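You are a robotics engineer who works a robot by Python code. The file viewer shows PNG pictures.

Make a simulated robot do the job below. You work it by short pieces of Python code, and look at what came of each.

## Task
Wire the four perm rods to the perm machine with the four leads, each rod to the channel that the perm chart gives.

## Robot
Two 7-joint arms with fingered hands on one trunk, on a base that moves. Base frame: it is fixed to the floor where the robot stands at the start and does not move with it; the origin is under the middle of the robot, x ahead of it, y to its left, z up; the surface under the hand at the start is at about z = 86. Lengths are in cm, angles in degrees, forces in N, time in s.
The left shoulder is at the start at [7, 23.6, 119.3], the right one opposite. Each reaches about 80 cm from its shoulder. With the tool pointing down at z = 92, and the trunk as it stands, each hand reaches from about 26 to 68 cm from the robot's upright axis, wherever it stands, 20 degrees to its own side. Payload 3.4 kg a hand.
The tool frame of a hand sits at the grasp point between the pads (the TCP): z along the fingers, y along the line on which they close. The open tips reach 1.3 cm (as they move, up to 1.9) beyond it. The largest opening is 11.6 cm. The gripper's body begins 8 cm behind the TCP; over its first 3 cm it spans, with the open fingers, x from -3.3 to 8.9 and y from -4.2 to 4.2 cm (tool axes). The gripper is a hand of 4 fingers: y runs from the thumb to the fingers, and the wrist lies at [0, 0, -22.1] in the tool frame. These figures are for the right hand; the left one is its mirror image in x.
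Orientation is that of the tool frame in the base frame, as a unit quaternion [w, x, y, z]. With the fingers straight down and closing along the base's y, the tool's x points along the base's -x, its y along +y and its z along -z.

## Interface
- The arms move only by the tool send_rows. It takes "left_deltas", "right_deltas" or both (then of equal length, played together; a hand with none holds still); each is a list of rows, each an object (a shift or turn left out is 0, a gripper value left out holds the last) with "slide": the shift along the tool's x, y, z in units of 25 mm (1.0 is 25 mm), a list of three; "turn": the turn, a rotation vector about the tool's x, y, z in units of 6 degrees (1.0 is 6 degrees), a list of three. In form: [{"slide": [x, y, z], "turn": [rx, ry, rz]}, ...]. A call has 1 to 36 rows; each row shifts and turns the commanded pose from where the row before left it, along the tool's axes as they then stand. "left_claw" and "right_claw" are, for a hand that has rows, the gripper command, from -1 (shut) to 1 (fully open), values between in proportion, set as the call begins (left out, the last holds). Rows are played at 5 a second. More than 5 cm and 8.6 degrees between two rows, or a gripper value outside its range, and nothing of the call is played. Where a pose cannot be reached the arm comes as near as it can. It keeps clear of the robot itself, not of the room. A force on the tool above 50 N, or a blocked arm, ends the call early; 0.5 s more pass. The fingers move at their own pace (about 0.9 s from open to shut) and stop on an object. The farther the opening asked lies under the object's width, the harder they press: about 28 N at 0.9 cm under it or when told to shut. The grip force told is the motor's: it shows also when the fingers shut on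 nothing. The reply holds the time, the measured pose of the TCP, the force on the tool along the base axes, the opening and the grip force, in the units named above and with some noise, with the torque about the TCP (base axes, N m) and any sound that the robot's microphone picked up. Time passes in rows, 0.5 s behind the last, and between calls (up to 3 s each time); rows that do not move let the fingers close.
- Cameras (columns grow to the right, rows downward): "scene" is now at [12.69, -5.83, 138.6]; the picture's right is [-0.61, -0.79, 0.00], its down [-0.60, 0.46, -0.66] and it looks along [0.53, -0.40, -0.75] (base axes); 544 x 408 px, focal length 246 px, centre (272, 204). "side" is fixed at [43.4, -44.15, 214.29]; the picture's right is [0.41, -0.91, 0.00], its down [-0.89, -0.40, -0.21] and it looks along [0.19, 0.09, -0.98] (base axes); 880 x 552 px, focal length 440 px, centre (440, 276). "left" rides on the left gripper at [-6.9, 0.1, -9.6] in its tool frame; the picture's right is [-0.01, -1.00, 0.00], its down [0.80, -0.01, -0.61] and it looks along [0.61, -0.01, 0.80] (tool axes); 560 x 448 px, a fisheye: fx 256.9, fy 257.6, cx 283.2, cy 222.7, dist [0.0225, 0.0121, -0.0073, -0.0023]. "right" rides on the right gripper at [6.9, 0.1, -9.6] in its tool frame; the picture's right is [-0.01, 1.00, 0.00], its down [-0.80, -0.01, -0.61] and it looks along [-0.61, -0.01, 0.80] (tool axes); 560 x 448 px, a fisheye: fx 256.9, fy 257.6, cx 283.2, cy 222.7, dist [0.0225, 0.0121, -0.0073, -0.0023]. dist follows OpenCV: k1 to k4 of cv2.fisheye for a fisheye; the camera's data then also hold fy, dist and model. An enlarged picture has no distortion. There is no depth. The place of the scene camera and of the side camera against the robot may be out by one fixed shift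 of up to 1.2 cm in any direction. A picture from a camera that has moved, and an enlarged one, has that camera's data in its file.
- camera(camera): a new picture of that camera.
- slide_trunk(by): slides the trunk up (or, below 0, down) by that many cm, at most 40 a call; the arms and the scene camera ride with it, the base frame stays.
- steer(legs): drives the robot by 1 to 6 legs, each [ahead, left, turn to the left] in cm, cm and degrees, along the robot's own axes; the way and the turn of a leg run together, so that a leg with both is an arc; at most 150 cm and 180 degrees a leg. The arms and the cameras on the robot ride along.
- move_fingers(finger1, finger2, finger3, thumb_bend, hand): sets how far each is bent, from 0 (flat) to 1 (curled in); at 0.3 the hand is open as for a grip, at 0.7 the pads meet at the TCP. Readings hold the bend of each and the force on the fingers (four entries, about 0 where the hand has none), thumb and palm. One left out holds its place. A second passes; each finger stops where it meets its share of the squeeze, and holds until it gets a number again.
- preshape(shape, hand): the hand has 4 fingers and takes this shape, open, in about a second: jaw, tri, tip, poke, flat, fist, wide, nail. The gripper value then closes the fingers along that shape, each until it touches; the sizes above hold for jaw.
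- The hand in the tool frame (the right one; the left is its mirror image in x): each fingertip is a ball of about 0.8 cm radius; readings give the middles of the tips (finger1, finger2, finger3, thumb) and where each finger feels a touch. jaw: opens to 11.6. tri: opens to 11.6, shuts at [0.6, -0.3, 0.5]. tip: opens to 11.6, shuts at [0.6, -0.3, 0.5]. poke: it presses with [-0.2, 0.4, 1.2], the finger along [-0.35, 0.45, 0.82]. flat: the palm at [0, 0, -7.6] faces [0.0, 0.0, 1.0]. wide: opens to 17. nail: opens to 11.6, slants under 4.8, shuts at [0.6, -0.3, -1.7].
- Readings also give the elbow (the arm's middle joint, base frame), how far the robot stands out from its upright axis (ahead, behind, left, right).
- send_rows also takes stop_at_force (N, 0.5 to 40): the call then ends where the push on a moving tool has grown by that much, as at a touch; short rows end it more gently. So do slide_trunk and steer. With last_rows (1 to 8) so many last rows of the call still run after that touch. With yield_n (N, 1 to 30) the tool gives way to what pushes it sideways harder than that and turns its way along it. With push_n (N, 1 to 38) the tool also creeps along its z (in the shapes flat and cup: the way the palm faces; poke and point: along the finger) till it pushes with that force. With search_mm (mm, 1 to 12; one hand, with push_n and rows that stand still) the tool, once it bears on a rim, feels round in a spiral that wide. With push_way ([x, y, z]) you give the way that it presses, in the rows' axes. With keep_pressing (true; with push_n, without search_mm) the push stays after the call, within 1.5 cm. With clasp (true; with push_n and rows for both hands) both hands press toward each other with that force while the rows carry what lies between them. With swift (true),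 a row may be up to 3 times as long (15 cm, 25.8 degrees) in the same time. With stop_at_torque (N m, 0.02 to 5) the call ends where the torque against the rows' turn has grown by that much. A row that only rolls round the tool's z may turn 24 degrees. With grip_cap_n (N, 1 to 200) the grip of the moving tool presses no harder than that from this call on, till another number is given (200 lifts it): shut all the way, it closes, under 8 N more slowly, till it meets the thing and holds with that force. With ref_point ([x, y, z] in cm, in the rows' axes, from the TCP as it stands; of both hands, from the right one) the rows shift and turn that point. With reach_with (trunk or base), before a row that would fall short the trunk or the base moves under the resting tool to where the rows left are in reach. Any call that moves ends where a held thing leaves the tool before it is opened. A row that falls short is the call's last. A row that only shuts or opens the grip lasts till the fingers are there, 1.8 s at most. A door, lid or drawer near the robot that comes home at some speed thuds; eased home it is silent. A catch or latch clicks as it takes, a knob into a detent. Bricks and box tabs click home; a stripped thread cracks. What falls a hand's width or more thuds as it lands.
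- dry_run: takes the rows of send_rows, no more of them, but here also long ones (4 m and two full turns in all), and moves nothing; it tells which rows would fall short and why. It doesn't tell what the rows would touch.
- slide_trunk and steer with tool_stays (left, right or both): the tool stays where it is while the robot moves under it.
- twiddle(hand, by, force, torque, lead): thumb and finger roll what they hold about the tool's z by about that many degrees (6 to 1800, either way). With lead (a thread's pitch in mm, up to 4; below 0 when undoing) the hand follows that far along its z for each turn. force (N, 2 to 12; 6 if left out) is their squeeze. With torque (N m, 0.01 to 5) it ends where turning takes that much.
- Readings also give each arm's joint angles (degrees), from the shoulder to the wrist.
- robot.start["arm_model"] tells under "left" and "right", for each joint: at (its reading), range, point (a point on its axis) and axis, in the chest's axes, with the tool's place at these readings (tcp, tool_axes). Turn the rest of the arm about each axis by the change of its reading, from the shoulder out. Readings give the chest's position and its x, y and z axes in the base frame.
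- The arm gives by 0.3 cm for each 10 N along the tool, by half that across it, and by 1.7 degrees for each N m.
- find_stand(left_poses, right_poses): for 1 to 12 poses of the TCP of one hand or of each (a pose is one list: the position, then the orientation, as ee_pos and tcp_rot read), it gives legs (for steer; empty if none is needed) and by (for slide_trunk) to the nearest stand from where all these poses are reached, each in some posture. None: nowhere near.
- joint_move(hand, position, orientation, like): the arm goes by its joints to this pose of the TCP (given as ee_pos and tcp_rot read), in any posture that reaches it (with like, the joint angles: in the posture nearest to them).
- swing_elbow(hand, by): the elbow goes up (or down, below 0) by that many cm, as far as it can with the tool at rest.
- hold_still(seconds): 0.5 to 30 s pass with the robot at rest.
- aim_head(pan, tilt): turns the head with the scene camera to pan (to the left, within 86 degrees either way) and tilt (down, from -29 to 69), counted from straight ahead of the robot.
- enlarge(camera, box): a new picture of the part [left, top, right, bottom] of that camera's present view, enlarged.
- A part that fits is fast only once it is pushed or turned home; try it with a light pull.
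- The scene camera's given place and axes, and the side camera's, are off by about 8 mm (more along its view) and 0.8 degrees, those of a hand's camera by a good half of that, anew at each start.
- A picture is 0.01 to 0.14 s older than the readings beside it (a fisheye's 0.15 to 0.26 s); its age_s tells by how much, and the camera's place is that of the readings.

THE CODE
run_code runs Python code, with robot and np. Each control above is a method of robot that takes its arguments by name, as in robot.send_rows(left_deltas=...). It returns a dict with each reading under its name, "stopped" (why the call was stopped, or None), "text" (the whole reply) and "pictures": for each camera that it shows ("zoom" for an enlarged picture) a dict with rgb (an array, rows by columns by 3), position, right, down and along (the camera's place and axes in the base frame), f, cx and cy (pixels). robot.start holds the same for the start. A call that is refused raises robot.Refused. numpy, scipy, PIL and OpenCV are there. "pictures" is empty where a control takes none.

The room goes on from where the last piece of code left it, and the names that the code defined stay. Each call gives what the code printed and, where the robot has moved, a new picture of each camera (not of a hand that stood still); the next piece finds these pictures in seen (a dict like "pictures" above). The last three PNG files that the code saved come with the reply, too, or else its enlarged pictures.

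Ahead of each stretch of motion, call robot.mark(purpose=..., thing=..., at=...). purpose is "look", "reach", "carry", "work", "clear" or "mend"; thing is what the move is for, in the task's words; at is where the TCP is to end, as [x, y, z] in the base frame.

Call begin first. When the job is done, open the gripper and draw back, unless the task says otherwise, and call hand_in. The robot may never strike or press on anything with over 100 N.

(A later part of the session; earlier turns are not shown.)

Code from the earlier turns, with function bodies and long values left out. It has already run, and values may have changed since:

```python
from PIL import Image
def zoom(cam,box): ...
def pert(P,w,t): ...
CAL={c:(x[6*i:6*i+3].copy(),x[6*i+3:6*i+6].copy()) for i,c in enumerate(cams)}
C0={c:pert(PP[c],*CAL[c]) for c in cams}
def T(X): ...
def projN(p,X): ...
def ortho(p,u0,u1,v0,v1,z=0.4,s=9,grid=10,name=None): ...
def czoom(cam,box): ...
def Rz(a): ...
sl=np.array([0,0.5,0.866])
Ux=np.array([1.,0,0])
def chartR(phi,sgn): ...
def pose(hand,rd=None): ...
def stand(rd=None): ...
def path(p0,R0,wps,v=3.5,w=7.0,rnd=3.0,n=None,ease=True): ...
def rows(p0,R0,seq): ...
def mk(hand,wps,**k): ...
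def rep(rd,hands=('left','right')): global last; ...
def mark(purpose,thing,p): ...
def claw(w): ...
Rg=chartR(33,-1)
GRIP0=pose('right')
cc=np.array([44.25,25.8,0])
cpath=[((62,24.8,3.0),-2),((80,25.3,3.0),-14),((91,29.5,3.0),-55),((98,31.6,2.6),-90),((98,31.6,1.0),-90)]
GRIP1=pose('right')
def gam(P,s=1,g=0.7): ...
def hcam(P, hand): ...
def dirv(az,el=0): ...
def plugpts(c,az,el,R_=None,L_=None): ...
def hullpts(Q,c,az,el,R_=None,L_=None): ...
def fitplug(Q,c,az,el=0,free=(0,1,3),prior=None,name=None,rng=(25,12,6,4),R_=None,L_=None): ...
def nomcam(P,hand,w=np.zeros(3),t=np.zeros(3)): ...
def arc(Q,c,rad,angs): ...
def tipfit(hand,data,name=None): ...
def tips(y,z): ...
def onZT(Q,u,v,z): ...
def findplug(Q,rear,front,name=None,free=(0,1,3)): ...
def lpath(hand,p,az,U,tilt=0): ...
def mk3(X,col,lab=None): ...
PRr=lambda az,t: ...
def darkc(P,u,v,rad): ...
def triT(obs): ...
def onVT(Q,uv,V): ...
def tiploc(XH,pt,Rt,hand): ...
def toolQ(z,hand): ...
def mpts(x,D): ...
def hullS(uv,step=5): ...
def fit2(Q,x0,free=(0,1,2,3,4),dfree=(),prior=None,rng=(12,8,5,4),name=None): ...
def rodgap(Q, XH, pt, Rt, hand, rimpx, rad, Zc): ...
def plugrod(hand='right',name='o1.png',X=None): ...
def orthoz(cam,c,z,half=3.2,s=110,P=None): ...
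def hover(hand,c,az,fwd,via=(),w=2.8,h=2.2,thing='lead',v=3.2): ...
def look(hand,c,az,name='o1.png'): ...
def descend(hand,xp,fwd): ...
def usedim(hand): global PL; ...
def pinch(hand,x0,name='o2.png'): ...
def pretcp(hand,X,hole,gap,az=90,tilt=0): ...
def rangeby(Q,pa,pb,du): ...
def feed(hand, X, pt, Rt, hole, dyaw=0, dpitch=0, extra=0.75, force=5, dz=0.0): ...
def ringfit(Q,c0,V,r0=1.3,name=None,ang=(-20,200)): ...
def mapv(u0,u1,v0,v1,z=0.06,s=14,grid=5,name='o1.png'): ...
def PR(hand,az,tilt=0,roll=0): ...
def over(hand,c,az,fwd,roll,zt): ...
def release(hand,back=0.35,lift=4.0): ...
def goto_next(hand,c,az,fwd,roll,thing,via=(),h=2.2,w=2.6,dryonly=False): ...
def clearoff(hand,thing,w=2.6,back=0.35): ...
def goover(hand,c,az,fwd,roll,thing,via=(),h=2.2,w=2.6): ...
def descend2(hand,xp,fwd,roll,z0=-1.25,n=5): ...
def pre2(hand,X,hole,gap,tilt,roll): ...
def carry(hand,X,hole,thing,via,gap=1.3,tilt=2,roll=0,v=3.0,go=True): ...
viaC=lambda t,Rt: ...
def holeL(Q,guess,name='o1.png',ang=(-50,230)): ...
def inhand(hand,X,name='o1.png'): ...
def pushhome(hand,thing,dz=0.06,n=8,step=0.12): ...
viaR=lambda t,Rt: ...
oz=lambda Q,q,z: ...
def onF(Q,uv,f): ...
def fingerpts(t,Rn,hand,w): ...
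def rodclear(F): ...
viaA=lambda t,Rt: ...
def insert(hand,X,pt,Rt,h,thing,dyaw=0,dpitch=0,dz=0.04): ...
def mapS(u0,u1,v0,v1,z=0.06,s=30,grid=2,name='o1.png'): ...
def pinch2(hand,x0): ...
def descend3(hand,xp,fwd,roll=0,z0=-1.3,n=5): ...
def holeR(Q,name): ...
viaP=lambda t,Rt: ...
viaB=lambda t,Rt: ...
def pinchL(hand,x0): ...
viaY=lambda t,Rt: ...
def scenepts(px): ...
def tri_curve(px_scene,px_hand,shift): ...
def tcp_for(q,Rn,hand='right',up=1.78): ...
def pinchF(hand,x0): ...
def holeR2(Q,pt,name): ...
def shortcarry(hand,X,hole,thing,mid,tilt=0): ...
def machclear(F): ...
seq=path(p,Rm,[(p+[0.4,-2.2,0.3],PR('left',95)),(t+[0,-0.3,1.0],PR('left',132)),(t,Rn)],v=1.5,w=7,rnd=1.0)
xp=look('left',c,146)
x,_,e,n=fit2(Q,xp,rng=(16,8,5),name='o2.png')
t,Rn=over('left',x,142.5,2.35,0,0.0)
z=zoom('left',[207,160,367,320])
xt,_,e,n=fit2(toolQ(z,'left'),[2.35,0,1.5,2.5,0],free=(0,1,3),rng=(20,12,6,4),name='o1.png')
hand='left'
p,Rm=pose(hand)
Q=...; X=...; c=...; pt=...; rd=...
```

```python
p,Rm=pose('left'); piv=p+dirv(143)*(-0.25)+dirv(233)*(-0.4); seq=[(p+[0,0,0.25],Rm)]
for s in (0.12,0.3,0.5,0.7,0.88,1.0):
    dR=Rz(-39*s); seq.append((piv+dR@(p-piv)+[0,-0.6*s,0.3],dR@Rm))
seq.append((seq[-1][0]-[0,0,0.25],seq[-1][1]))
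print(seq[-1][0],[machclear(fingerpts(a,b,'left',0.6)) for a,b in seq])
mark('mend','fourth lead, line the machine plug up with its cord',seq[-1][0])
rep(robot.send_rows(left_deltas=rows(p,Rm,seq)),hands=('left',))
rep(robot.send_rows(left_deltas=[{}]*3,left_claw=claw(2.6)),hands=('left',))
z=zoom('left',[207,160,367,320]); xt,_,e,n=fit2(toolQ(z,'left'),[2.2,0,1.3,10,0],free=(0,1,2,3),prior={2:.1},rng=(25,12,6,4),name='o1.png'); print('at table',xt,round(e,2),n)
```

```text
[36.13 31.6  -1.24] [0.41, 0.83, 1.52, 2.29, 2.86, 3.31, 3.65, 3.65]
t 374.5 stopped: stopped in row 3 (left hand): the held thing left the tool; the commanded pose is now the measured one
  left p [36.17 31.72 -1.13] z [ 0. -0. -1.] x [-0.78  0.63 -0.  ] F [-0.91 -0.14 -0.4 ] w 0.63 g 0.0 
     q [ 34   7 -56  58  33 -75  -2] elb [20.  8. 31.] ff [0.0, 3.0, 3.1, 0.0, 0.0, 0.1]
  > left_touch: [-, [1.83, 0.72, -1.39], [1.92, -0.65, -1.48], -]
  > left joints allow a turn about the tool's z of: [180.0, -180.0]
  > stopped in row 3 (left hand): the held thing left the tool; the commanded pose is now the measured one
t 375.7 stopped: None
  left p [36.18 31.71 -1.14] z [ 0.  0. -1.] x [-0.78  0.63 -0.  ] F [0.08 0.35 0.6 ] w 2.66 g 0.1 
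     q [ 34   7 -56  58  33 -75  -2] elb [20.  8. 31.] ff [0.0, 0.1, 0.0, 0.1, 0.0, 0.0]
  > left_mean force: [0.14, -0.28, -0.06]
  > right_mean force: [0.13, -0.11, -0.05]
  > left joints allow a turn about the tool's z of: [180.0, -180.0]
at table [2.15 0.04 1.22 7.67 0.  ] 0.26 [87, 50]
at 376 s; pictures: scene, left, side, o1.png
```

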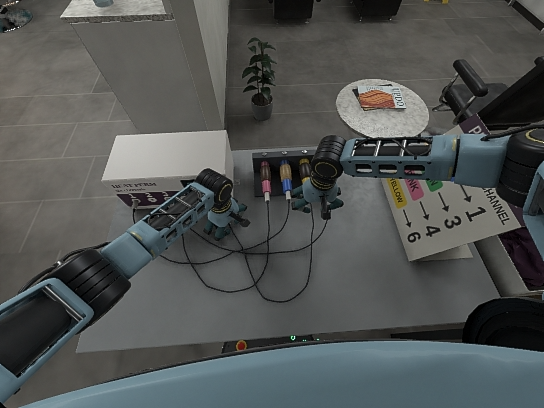

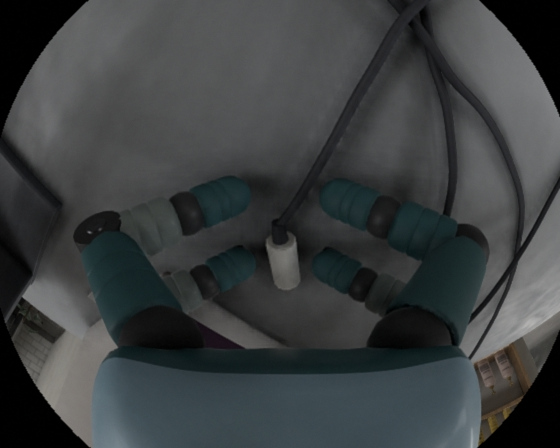

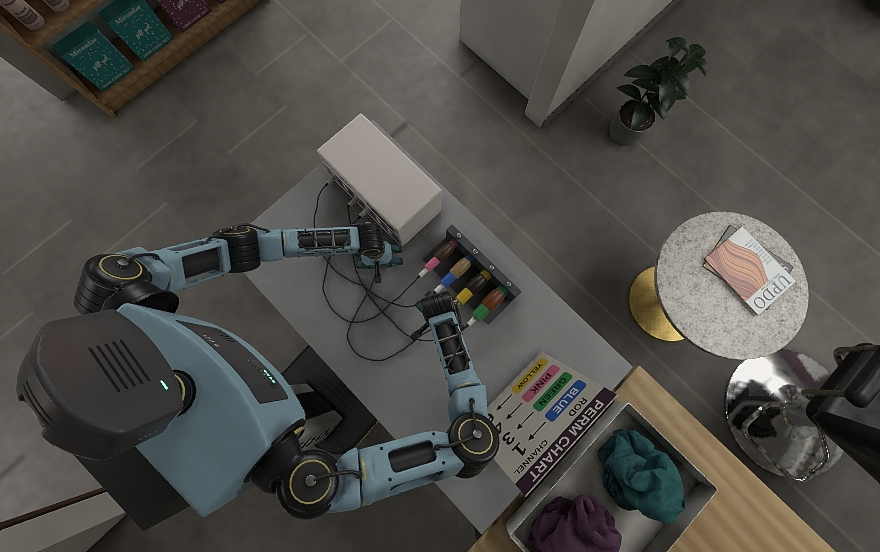

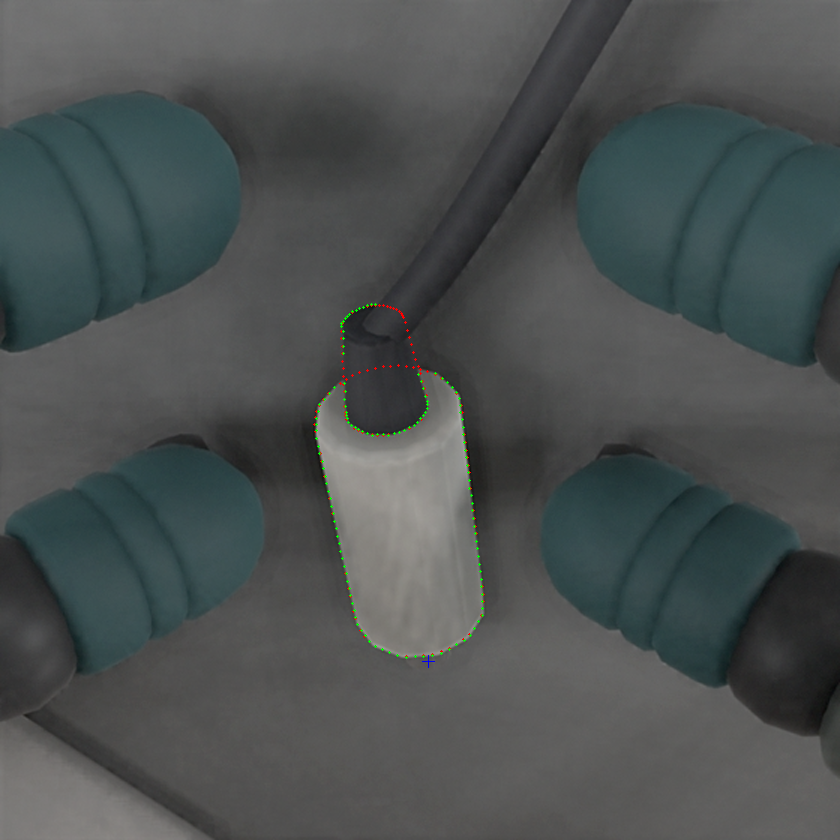

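```python
p,Rm=pose('left')
rep(robot.send_rows(left_deltas=rows(p,Rm,[(p+[0,0,-0.2],Rm)])+[{}]*2,left_claw=claw(1.0),grip_cap_n=7),hands=('left',))
p,Rm=pose('left'); piv=p+dirv(141)*(-0.28)+dirv(231)*(-0.3); dR=Rz(-35); tg=(piv+dR@(p-piv)+[0,-0.5,0.12],dR@Rm)
mark('mend','fourth lead, line the machine plug up with its cord',tg[0])
for k in range(3):
    p,Rm=pose('left')
    rd=rep(robot.send_rows(left_deltas=rows(p,Rm,path(p,Rm,[tg],v=1,w=7))),hands=('left',))
    if rd['stopped'] is None: break
if rd['stopped'] is None:
    rep(robot.send_rows(left_deltas=[{}]*2,left_claw=claw(2.4)),hands=('left',))
z=zoom('left',[207,160,367,320]); xt,_,e,n=fit2(toolQ(z,'left'),[2.15,0,1.3,6,0],free=(0,1,2,3),prior={2:.1},rng=(25,12,6,4),name='o1.png'); print('at table',xt,round(e,2),n)
```

```text
t 376.9 stopped: None
  left p [36.07 31.86 -1.42] z [ 0. -0. -1.] x [-0.78  0.63 -0.  ] F [-0.86 -0.55  0.1 ] w 1.11 g 0.1 
     q [ 34   7 -56  57  33 -74  -2] elb [20.  7. 31.] ff [0.0, 3.3, 3.1, 0.1, 0.0, 0.0]
  > left_mean force: [-0.03, -0.17, 0.0]
  > left_touch: [-, [1.88, 0.73, -1.77], [2.06, -0.75, -1.75], -]
  > right_mean force: [0.06, -0.18, -0.08]
  > left joints allow a turn about the tool's z of: [180.0, -180.0]
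t 378.8 stopped: None
  left p [36.18 31.77 -1.26] z [ 0. -0. -1.] x [-0.28  0.96 -0.  ] F [ 0.64  0.57 -1.  ] w 1.01 g 0.0 
     q [ 36   9 -62  58  37 -73 -35] elb [20.  8. 32.] ff [0.0, 1.9, 2.1, 0.0, 0.0, 0.0]
  > left_touch: [-, [1.82, 0.67, -1.65], [1.79, -0.66, -1.57], -]
  > left joints allow a turn about the tool's z of: [150.0, -210.0]
t 379.6 stopped: None
  left p [36.17 31.76 -1.26] z [ 0. -0. -1.] x [-0.28  0.96 -0.  ] F [-0.8   0.12  0.5 ] w 2.45 g 0.1 
     q [ 36   9 -62  58  37 -73 -34] elb [20.  8. 32.] ff [0.1, 0.0, 0.0, 0.1, 0.0, 0.0]
  > left_mean force: [-0.35, -0.1, 0.3]
  > right_mean force: [0.3, -0.01, 0.09]
  > left joints allow a turn about the tool's z of: [150.0, -210.0]
at table [2.13 0.01 1.29 5.63 0.  ] 0.26 [87, 37]
at 380 s; pictures: scene, left, side, o1.png
```

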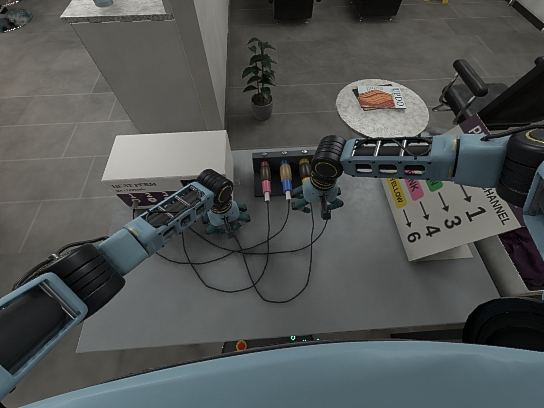

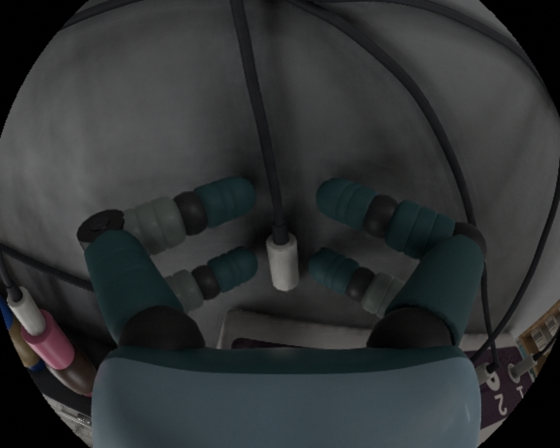

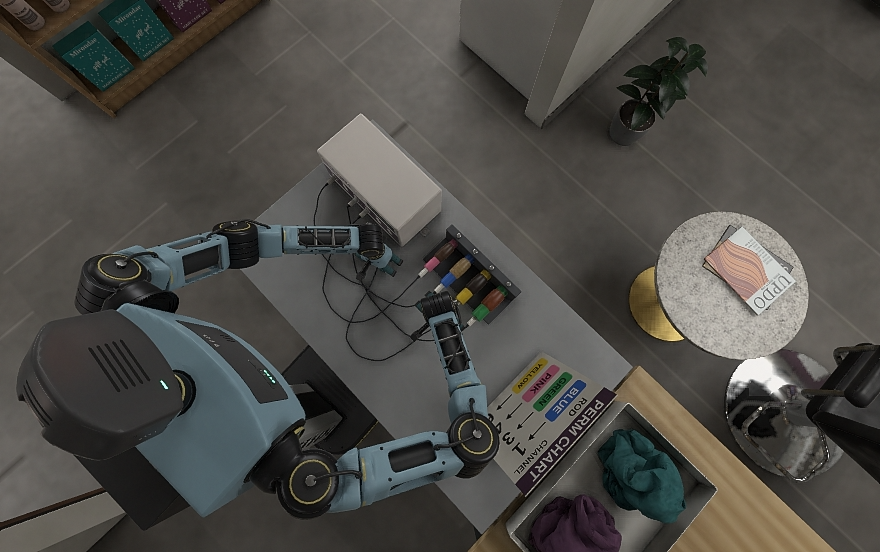

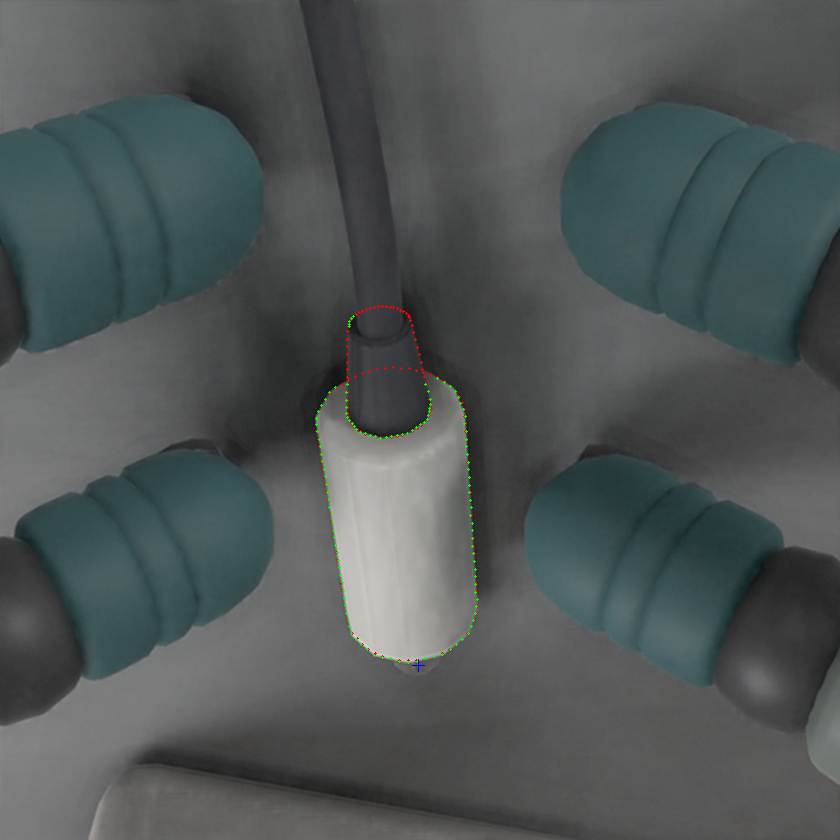

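```python
p,Rm=pose('left'); az0=float(np.degrees(np.arctan2(Rm[1,0],Rm[0,0]))); c=p+dirv(az0)*xt[0]+dirv(az0+90)*xt[1]
t,Rn=over('left',c,az0+xt[3],2.36,0,p[2]-0.1); mark('reach','fourth lead, machine plug',t-[0,0,0.15])
rep(robot.send_rows(left_deltas=rows(p,Rm,path(p,Rm,[(t,Rn)],n=2))),hands=())
rep(robot.send_rows(left_deltas=[{}]*4,push_n=3),hands=('left',))
rep(robot.send_rows(left_deltas=[{}]*3,left_claw=claw(0.55),grip_cap_n=7,push_n=3),hands=('left',))
rd=rep(robot.send_rows(left_deltas=[{}]*3,left_claw=claw(0.55),grip_cap_n=28,push_n=6),hands=('left',))
p,Rm=pose('left'); mark('carry','fourth lead, plug to channel 6',np.array([33.2,35.5,3.4]))
rd=rep(robot.send_rows(left_deltas=rows(p,Rm,[(p+[0,0,0.6],Rm),(p+[0,0,0.9],Rm)])+[{}]),hands=('left',))
if min(rd['left_finger forces'][1:3])<5.5:
    rd=rep(robot.send_rows(left_deltas=[{}]*2),hands=('left',))
print(rd['left_fingertips'])
X,Q,pt,Rt,tip=inhand('left',np.array([2.35,0,1.38,0,0]),'o3.png')
if X[2]>1.28 and abs(X[3])<6 and abs(X[4])<5 and min(rd['left_finger forces'][1:3])>5 and rd['left_grip_force']<0.6:
    H6=np.array([33.2,39.2,4.78])
    rd,Xc=shortcarry('left',X,H6-[0,0,0.1],'fourth lead, plug to channel 6',lambda t,Rn:[(t+[0.5,-1.2,0.1],PR('left',97,1))],tilt=1.5)
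    X,Q,pt,Rt,tip=inhand('left',Xc,'o3.png')
    if rd['stopped'] is None and X[2]>1.15 and abs(X[4])<6 and min(rd['left_finger forces'][1:3])>5:
        g=projN(Q,H6); uv,r_=darkc(Q,g[0],g[1],18); c,h=holeL(Q,onVT(Q,uv,39.12),name=None); h=(c+h*1.5)/2.5
        if np.abs(h-H6).max()<0.4:
            d=tiploc(X,pt,Rt,'left')[1]
            X,Q,pt,Rt,tip=insert('left',X,pt,Rt,h,'fourth lead, plug into channel 6',dyaw=float(np.clip(np.degrees(d[0])*0.4,-1,1)),dpitch=float(np.clip(-np.degrees(d[2])*0.3,-0.7,1.5)),dz=0.03)
```

```text
t 380.4 stopped: None
  > left joints allow a turn about the tool's z of: [150.0, -200.0]
t 381.4 stopped: None
  left p [36.58 31.39 -1.49] z [ 0.  0. -1.] x [-0.37  0.93  0.  ] F [-0.14  0.37  3.5 ] w 2.37 g 0.2 
     q [ 36   8 -62  58  36 -73 -29] elb [20.  8. 32.] ff [0.7, 1.1, 1.2, 0.0, 0.7, 0.0]
  > left_mean force: [0.41, -0.36, 1.75]
  > left_touch: [[-2.15, 1.82, -0.82], [1.6, 1.71, -0.88], [1.6, -1.8, -0.78], [-2.3, -1.77, -0.78]]
  > right_mean force: [-0.01, -0.01, 0.03]
  > left joints allow a turn about the tool's z of: [150.0, -200.0]
t 382.7 stopped: None
  left p [36.58 31.37 -1.65] z [ 0.  0. -1.] x [-0.37  0.93  0.  ] F [-0.17 -0.39  1.5 ] w 0.97 g 7.7 
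     q [ 36   8 -62  57  36 -73 -29] elb [20.  8. 32.] ff [0.1, 5.7, 5.7, 0.0, 0.0, 0.1]
  > left_mean force: [0.2, -0.07, 1.96]
  > left_touch: [-, [1.83, 0.66, -1.71], [1.84, -0.76, -1.79], -]
  > right_mean force: [0.26, -0.07, -0.17]
  > left joints allow a turn about the tool's z of: [150.0, -200.0]
t 383.9 stopped: None
  left p [36.57 31.37 -1.63] z [-0.    0.01 -1.  ] x [-0.37  0.93  0.01] F [ 0.05 -0.95  7.  ] w 0.57 g 3.1 
     q [ 36   8 -62  57  36 -73 -29] elb [20.  8. 32.] ff [0.0, 10.6, 10.5, 0.0, 1.1, 0.1]
  > left_mean force: [-0.9, -0.1, 5.29]
  > left_touch: [-, [1.76, 0.86, -1.54], [1.81, -0.73, -1.62], [-2.3, -0.67, -1.02]]
  > right_mean force: [0.04, -0.03, -0.11]
  > left joints allow a turn about the tool's z of: [150.0, -200.0]
t 385.1 stopped: stopped in row 3 (left hand): the held thing left the tool; the commanded pose is now the measured one
  left p [36.47 31.54 -1.02] z [ 0.    0.01 -1.  ] x [-0.37  0.93  0.  ] F [-0.33  0.84 -0.3 ] w 0.57 g 0.0 
     q [ 36   9 -61  59  36 -74 -29] elb [20.  8. 31.] ff [0.1, 3.4, 3.6, 0.0, 0.0, 0.0]
  > left_touch: [-, [1.97, 0.57, -1.51], [1.93, -0.7, -1.48], -]
  > left joints allow a turn about the tool's z of: [150.0, -190.0]
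  > stopped in row 3 (left hand): the held thing left the tool; the commanded pose is now the measured one
t 386.2 stopped: None
  left p [36.47 31.52 -1.03] z [ 0.    0.01 -1.  ] x [-0.37  0.93  0.  ] F [ 0.34  0.24 -0.5 ] w 0.57 g 0.0 
     q [ 36   9 -61  59  36 -74 -29] elb [20.  8. 31.] ff [0.0, 6.6, 6.9, 0.0, 0.1, 0.0]
  > left_mean force: [0.15, -0.09, -0.08]
  > left_touch: [-, [1.92, 0.7, -1.49], [1.87, -0.67, -1.56], -]
  > right_mean force: [-0.14, 0.16, -0.03]
  > left joints allow a turn about the tool's z of: [150.0, -190.0]
[[-1.88, 0.98, -1.73], [1.96, 1.17, -1.68], [1.91, -1.18, -1.67], [-1.92, -1.13, -1.74]]
in hand [ 2.45  0.01  1.33 -0.1  -0.28] 0.27 [51, 37] tcp [36.51 31.3  -1.11] tip [34.72 35.76  0.22] [-0.37  0.93 -0.  ]
t 388.1 stopped: None
  left p [33.23 33.2   3.31] z [-0.    0.03 -1.  ] x [-0.01  1.    0.03] F [-0.49 -0.4   0.2 ] w 0.55 g 0.1 
     q [ 39  17 -62  70  41 -79 -49] elb [15.  8. 33.] ff [0.0, 11.2, 11.1, 0.1, 0.1, 0.0]
  > left_mean force: [0.07, -0.02, -0.7]
  > left_touch: [-, [1.86, 0.64, -1.44], [1.91, -0.7, -1.51], -]
  > right_mean force: [0.37, 0.07, -0.16]
  > left joints allow a turn about the tool's z of: [130.0, -230.0]
in hand [2.45 0.02 1.31 0.01 0.47] 0.27 [51, 57] tcp [33.21 33.12  3.34] tip [33.16 37.91  4.8 ] [-0.01  1.    0.03]
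ring [33.14 39.12  4.94] 1.201 0.24 -> by size [33.14 39.36  4.8 ]
shift [-0.02  1.36  0.08]
t 390.6 stopped: stopped in row 10 (left hand): the force on the tool changed by as much as was asked; the commanded pose now lies on the row's line, as far along as the tool got
  left p [33.32 34.81  3.41] z [-0.    0.02 -1.  ] x [0.   1.   0.02] F [-0.4 -2.3  0.3] w 0.55 g 0.1 
     q [ 41  14 -62  63  42 -78 -52] elb [17. 10. 34.] ff [0.0, 14.7, 15.2, 0.0, 0.0, 0.0]
  > left_touch: [-, [1.78, 0.67, -1.69], [1.95, -0.71, -1.51], -]
  > left joints allow a turn about the tool's z of: [130.0, -250.0]
  > stopped in row 10 (left hand): the force on the tool changed by as much as was asked; the commanded pose now lies on the row's line, as far along as the tool got
in hand [2.47 0.03 1.28 1.26 0.19] 0.27 [34, 58] tcp [33.32 34.73  3.37] tip [33.25 39.54  4.74] [-0.02  1.    0.02]
depth [ 0.11  0.28 -0.11]
t 392.9 stopped: None
  left p [33.07 35.41  3.41] z [-0.    0.02 -1.  ] x [0.   1.   0.02] F [ 0.22 -9.14  1.2 ] w 0.55 g 0.0 
     q [ 42  13 -62  60  43 -77 -54] elb [18. 10. 34.] ff [0.0, 17.9, 18.3, 0.0, 0.0, 0.0]
  > left_mean force: [-8.0, 3.2, 0.41]
  > left_touch: [-, [1.83, 0.71, -1.53], [1.93, -0.68, -1.58], -]
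  > right_mean force: [-0.14, 0.43, 0.24]
  > left joints allow a turn about the tool's z of: [120.0, -250.0]
  > heard: snap
in hand [ 2.39  0.02  1.27  1.02 -1.04] 0.27 [36, 58] tcp [33.27 35.38  3.36] tip [33.21 40.12  4.67] [-0.02  1.   -0.  ]
depth [ 0.07  0.86 -0.19]
at 393 s; pictures: scene, left, side, o3.png, o1.png, o2.png
```

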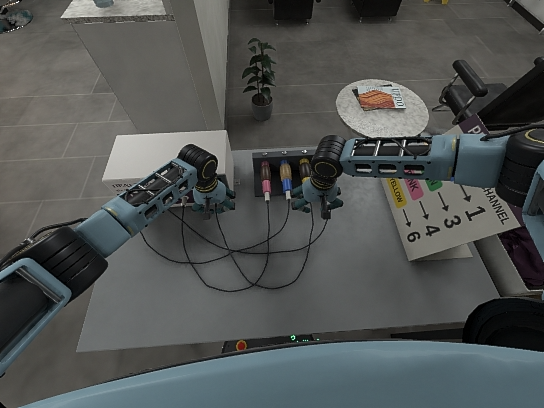

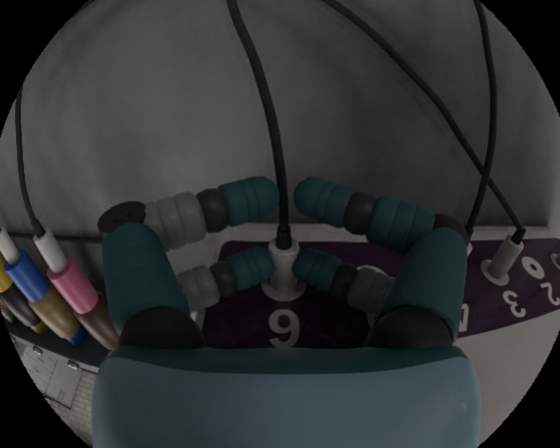

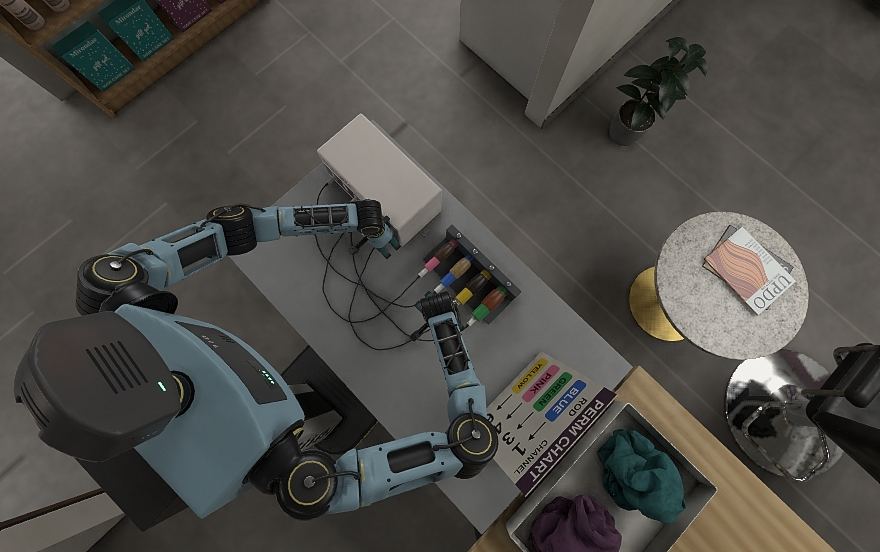

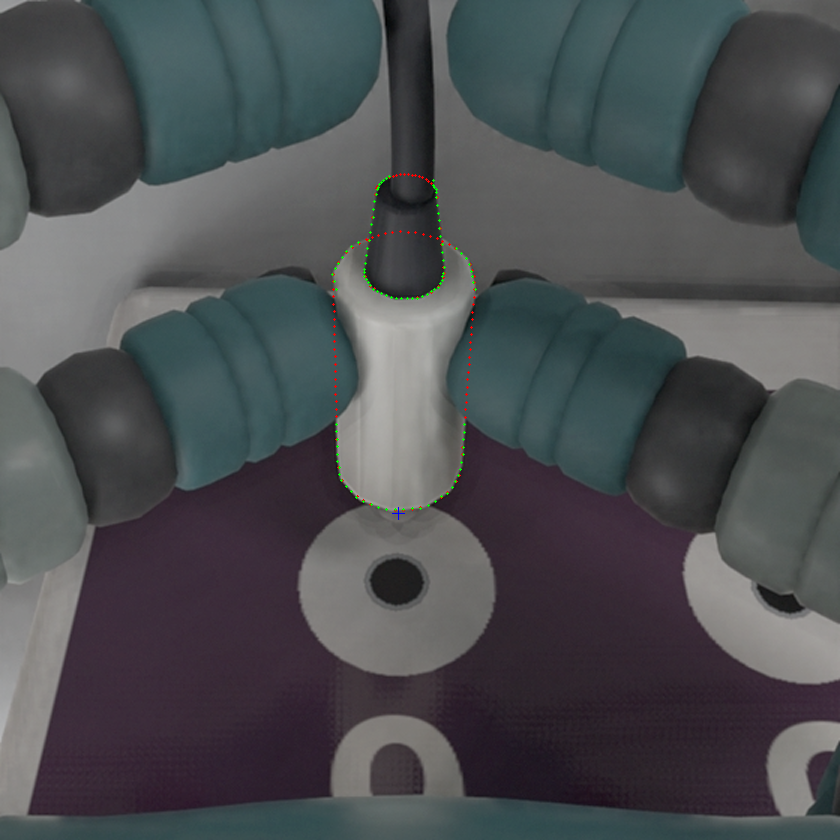

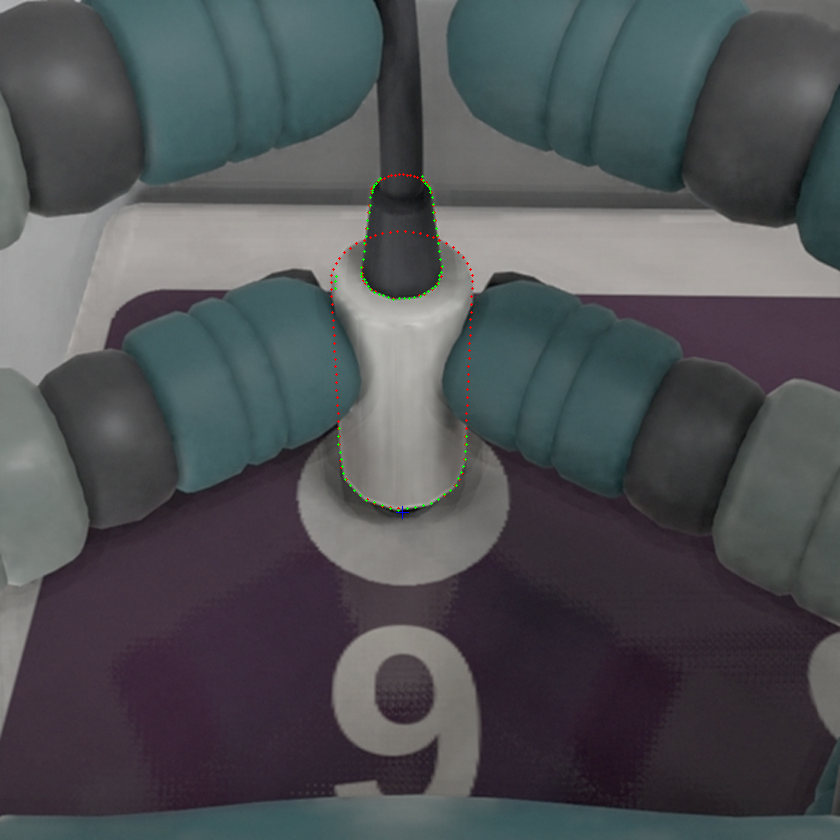

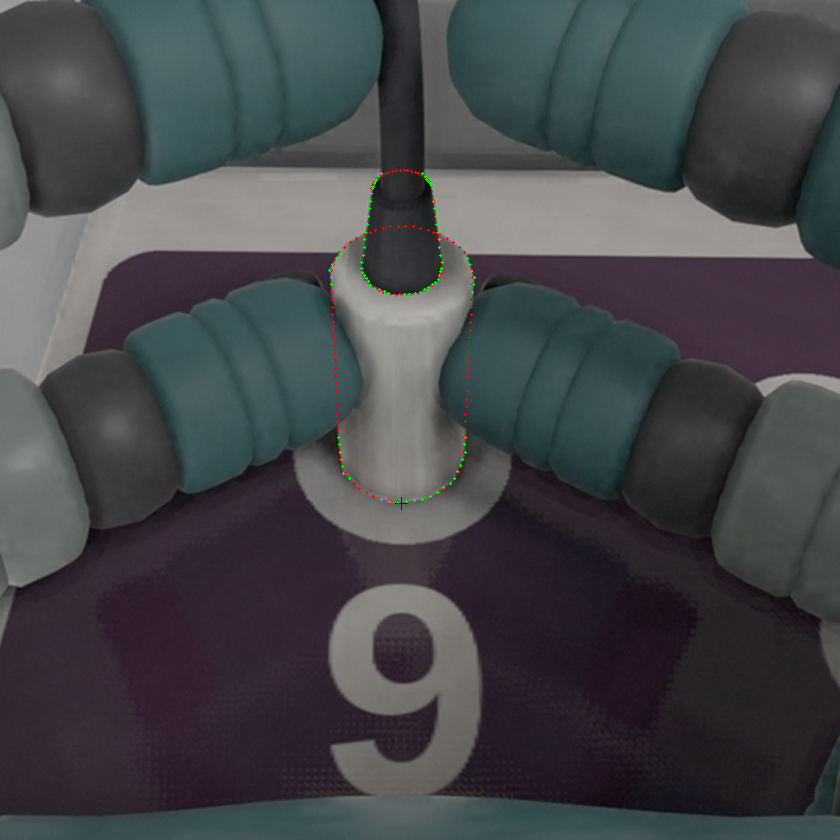

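```python
p,Rm=pose('left'); up=-Rm[:,2]; q=p+[0,-0.35,0]
seq=[(p+[0,-0.2,0],Rm),(q,Rm)]+path(q,Rm,[(q+up*3.4+[0,-0.8,0],Rm),(q+up*6+[0,-5,0],Rm),(np.array([8,14,19.]),PR('left',100))],v=3.0,rnd=1.5)
print([np.round(a,1) for a,b in seq[:7]])
rw=rows(p,Rm,seq); d=robot.dry_run(left_deltas=rw); print(d['text'][:80])
if 'every row is in reach' in d['text']:
    mark('clear','fourth lead, plug in channel 6',seq[-1][0])
    rep(robot.send_rows(left_deltas=rw,left_claw=claw(2.6)),hands=('left',))
mapv(4,38,31,43,z=4.85,s=30,grid=2,name='o1.png'); mapv(0,110,0,50,s=10,grid=10,name='o2.png')
print(GRIP0,GRIP1,cc,cpath)
```

```text
[array([33.1, 35.2,  3.4]), array([33.1, 35.1,  3.4]), array([33.1, 34.7,  4.7]), array([33.1, 33.8,  6.9]), array([33.1, 31.4,  8.5]), array([32.1, 29.3,  9.8]), array([29.8, 27.8, 10.7])]
every row is in reach
left fingertips at the last pose, as now bent (base frame)
t 397.5 stopped: None
  left p [ 8.13 14.2  19.19] z [ 0.   -0.01 -1.  ] x [-0.18  0.98 -0.01] F [-0.74  0.25 -1.1 ] w 2.57 g 0.0 
     q [ 13  98 -41 130  78 -63 -45] elb [-5. -9. 56.] ff [0.0, 0.1, 0.0, 0.0, 0.1, 0.1]
  > left joints allow a turn about the tool's z of: [120.0, -210.0]
(array([44.35, 29.51, 23.3 ]), array([[-0.84,  0.  , -0.54],
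       [ 0.27,  0.87, -0.42],
       [ 0.47, -0.5 , -0.73]])) (array([101.94,  31.39,  24.09]), array([[ 0.27,  0.86, -0.43],
       [ 0.84,  0.  ,  0.54],
       [ 0.47, -0.51, -0.72]])) [44.25 25.8   0.  ] [((62, 24.8, 3.0), -2), ((80, 25.3, 3.0), -14), ((91, 29.5, 3.0), -55), ((98, 31.6, 2.6), -90), ((98, 31.6, 1.0), -90)]
at 397 s; pictures: scene, left, side, o1.png, o2.png
```

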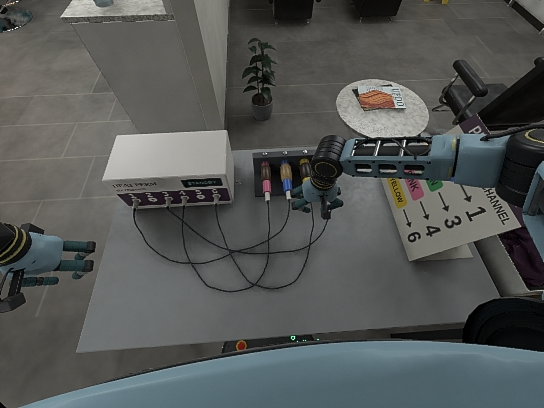

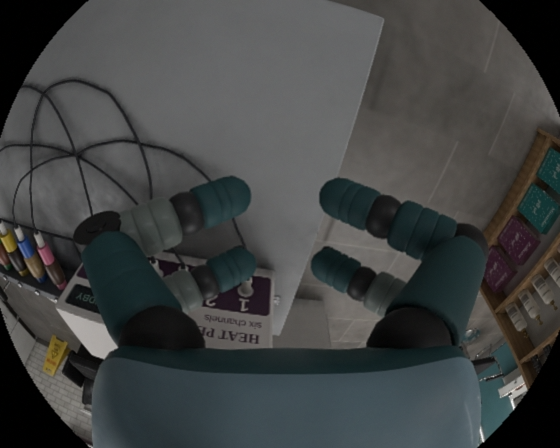

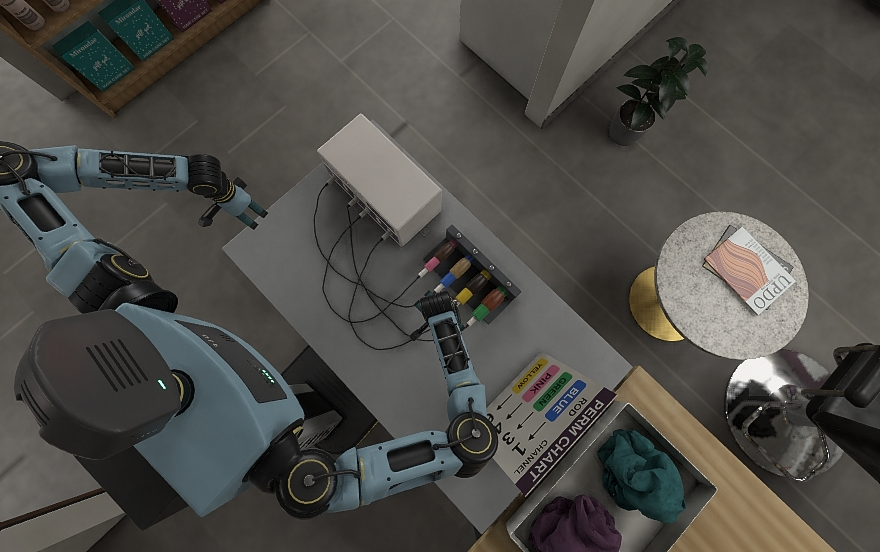

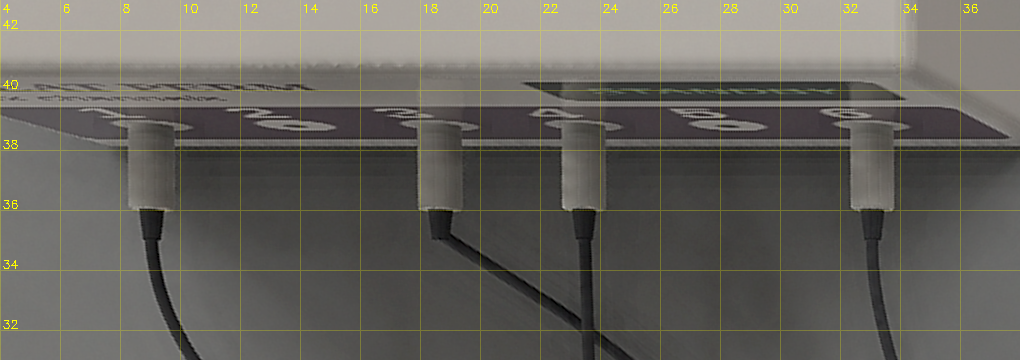

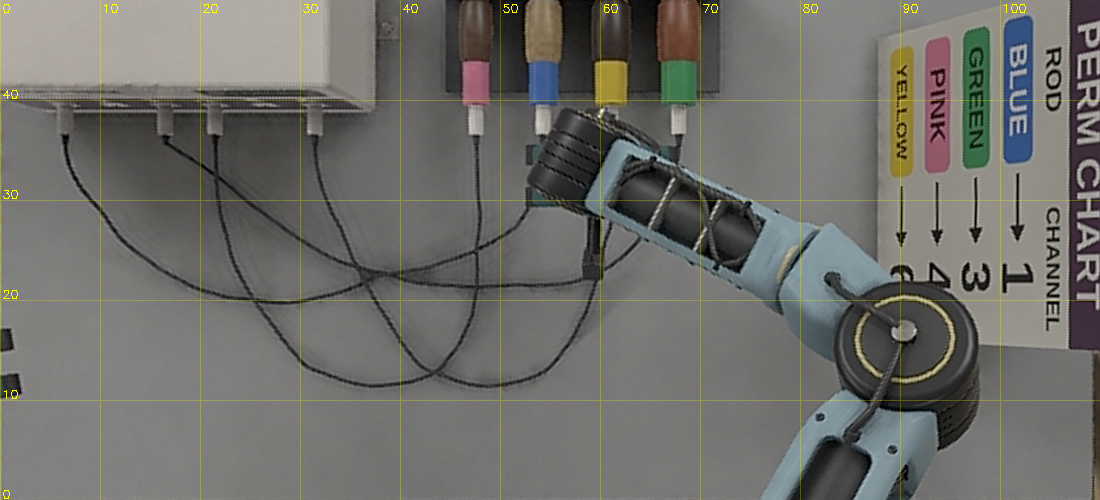

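```python
mapv(82,114,10,52,z=-0.3,s=20,grid=2,name='o1.png')
mapS(82,114,10,52,z=-0.3,s=20,grid=2,name='o2.png')
zz=czoom('scene',[370,100,544,275]); Image.fromarray(gam(zz,2)).save('o3.png'); print(zz['rgb'].shape)
print(g if np.size(g)==3 else 'g overwritten', Rg, sl, Ux)
```

```text
(408, 544, 3)
g overwritten [[-0.84 -0.   -0.54]
 [ 0.27  0.87 -0.42]
 [ 0.47 -0.5  -0.73]] [0.   0.5  0.87] [1. 0. 0.]
at 397 s; pictures: o1.png, o2.png, o3.png
```

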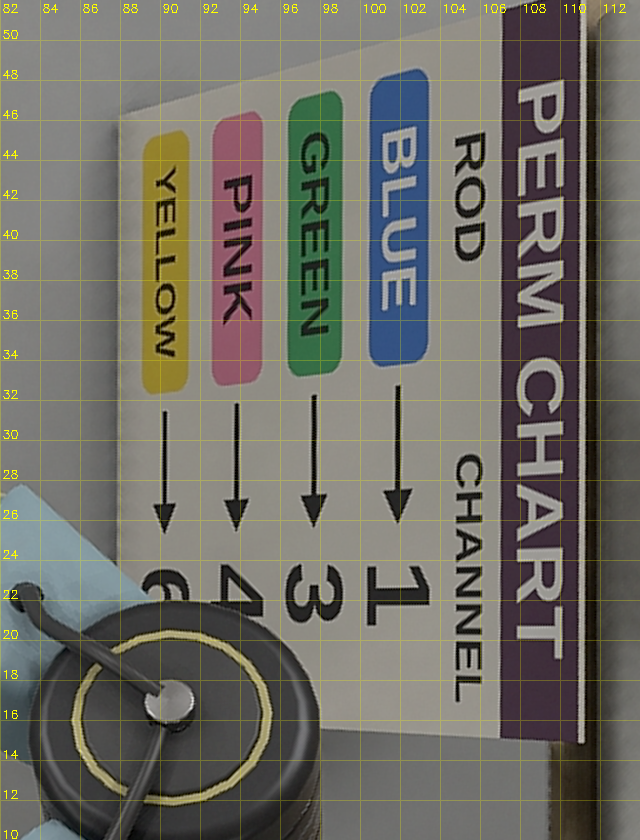

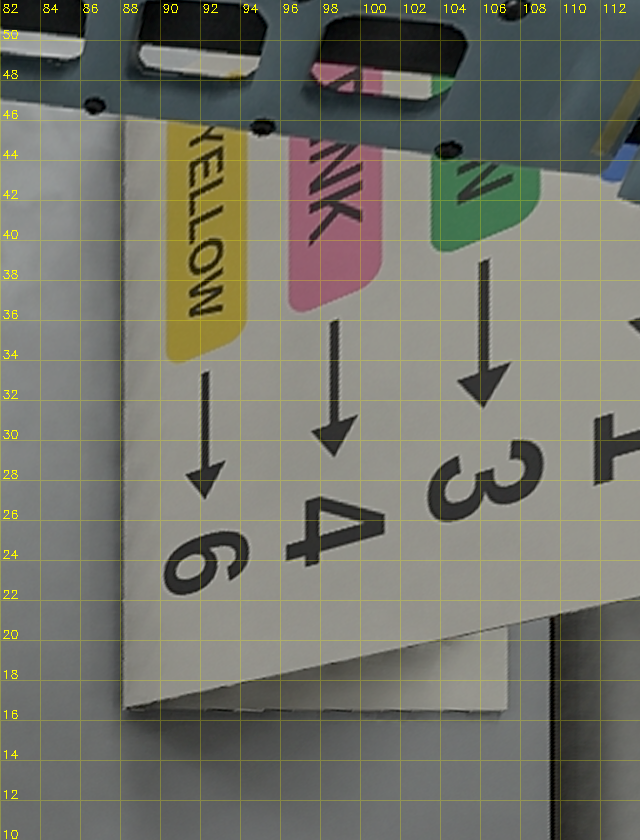

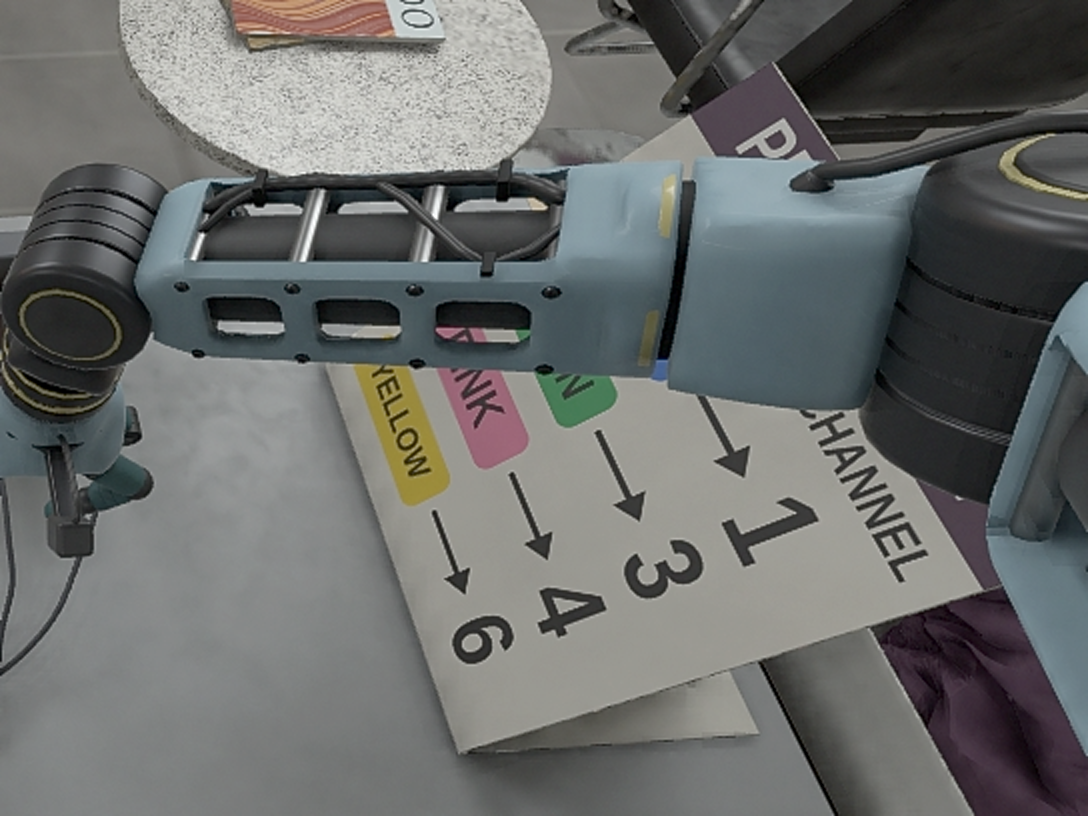

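```python
cd=T(pert(robot.camera(camera='side')['pictures']['side'],*CAL['side'])['position']); print(cd,stand())
for Z in (25.5,26,26.5):
    k=(cd[2]-Z)/(cd[2]+0.3); print(Z,cd[:2]+(np.array([111.1,14.85])-cd[:2])*k,'plane U',87.95+(Z+0.5)*np.tan(np.radians(30)))
G0=GRIP0[0].copy(); CP=np.array([88.05+9.5,31.7,0.])
def cp2(c,rot,R0): return (np.array(c,float)+Rz(rot)@(G0-cc),Rz(rot)@R0)
def back(R0):
    return [cp2(CP+[0,0,4],-90,R0),cp2((94,29.5,7.5),-75,R0),cp2((82,24,8.5),-30,R0),cp2((64,21.5,8.5),-3,R0),cp2((44.25,22.4,8),0,R0),cp2((44.25,22.6,0.8),0,R0)]
for phi,sg in ((33,-1),(25,-1),(20,1),(14,1),(8,1)):
    R0=chartR(phi,sg); gp,gR=cp2(CP,-90,R0); zt=gR[:,2]
    mid=[(np.array([80,26,30.]),PR('right',0))] if sg<0 else [(np.array([82,27,31.]),PR('right',85))]
    w1=mid+[(gp-zt*11,gR),(gp,gR)]+back(R0)
    p,Rm=pose('right'); d=robot.dry_run(right_deltas=rows(p,Rm,w1)); print(phi,sg,gp,d['text'].split('right fingertips')[0][:500])
```

```text
[ 71.32  21.24 127.56] (np.float64(46.44523917585236), np.float64(-14.137634116071034), np.float64(4.1764741311134586), 139.73)
25.5 [103.07  16.14] plane U 102.96110699893028
26 [102.92  16.16] plane U 103.24978213352509
26.5 [102.76  16.19] plane U 103.5384572681199
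33 -1 [101.26  31.6   23.3 ] every row is in reach

25 -1 [101.26  31.6   23.3 ] every row is in reach

20 1 [101.26  31.6   23.3 ] every row is in reach

14 1 [101.26  31.6   23.3 ] every row is in reach

8 1 [101.26  31.6   23.3 ] every row is in reach
at 397 s; pictures: scene, side
```

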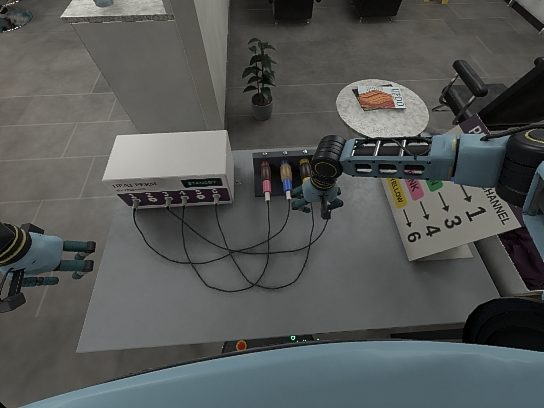

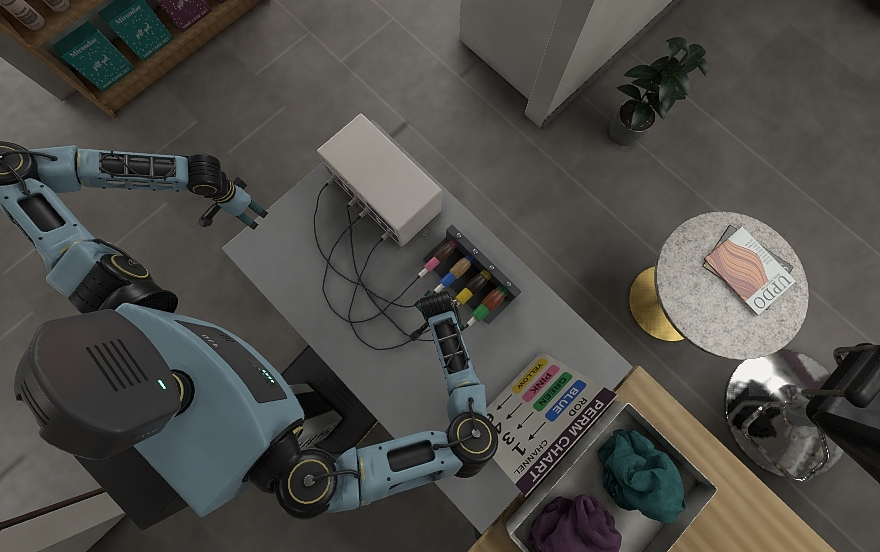

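```python
ortho(C0['side'],20,70,8,44,z=-0.3,s=20,grid=2,name='o1.png')
Image.fromarray(robot.start['pictures']['side']['rgb']).save('o2.png')
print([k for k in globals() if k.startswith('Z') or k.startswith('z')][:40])
```

```text
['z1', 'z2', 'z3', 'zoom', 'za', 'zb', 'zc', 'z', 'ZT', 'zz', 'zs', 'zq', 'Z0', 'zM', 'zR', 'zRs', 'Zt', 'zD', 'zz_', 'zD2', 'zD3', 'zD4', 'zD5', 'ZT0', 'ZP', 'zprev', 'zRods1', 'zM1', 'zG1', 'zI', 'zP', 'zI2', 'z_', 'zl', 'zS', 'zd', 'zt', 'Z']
at 397 s; pictures: o1.png, o2.png
```

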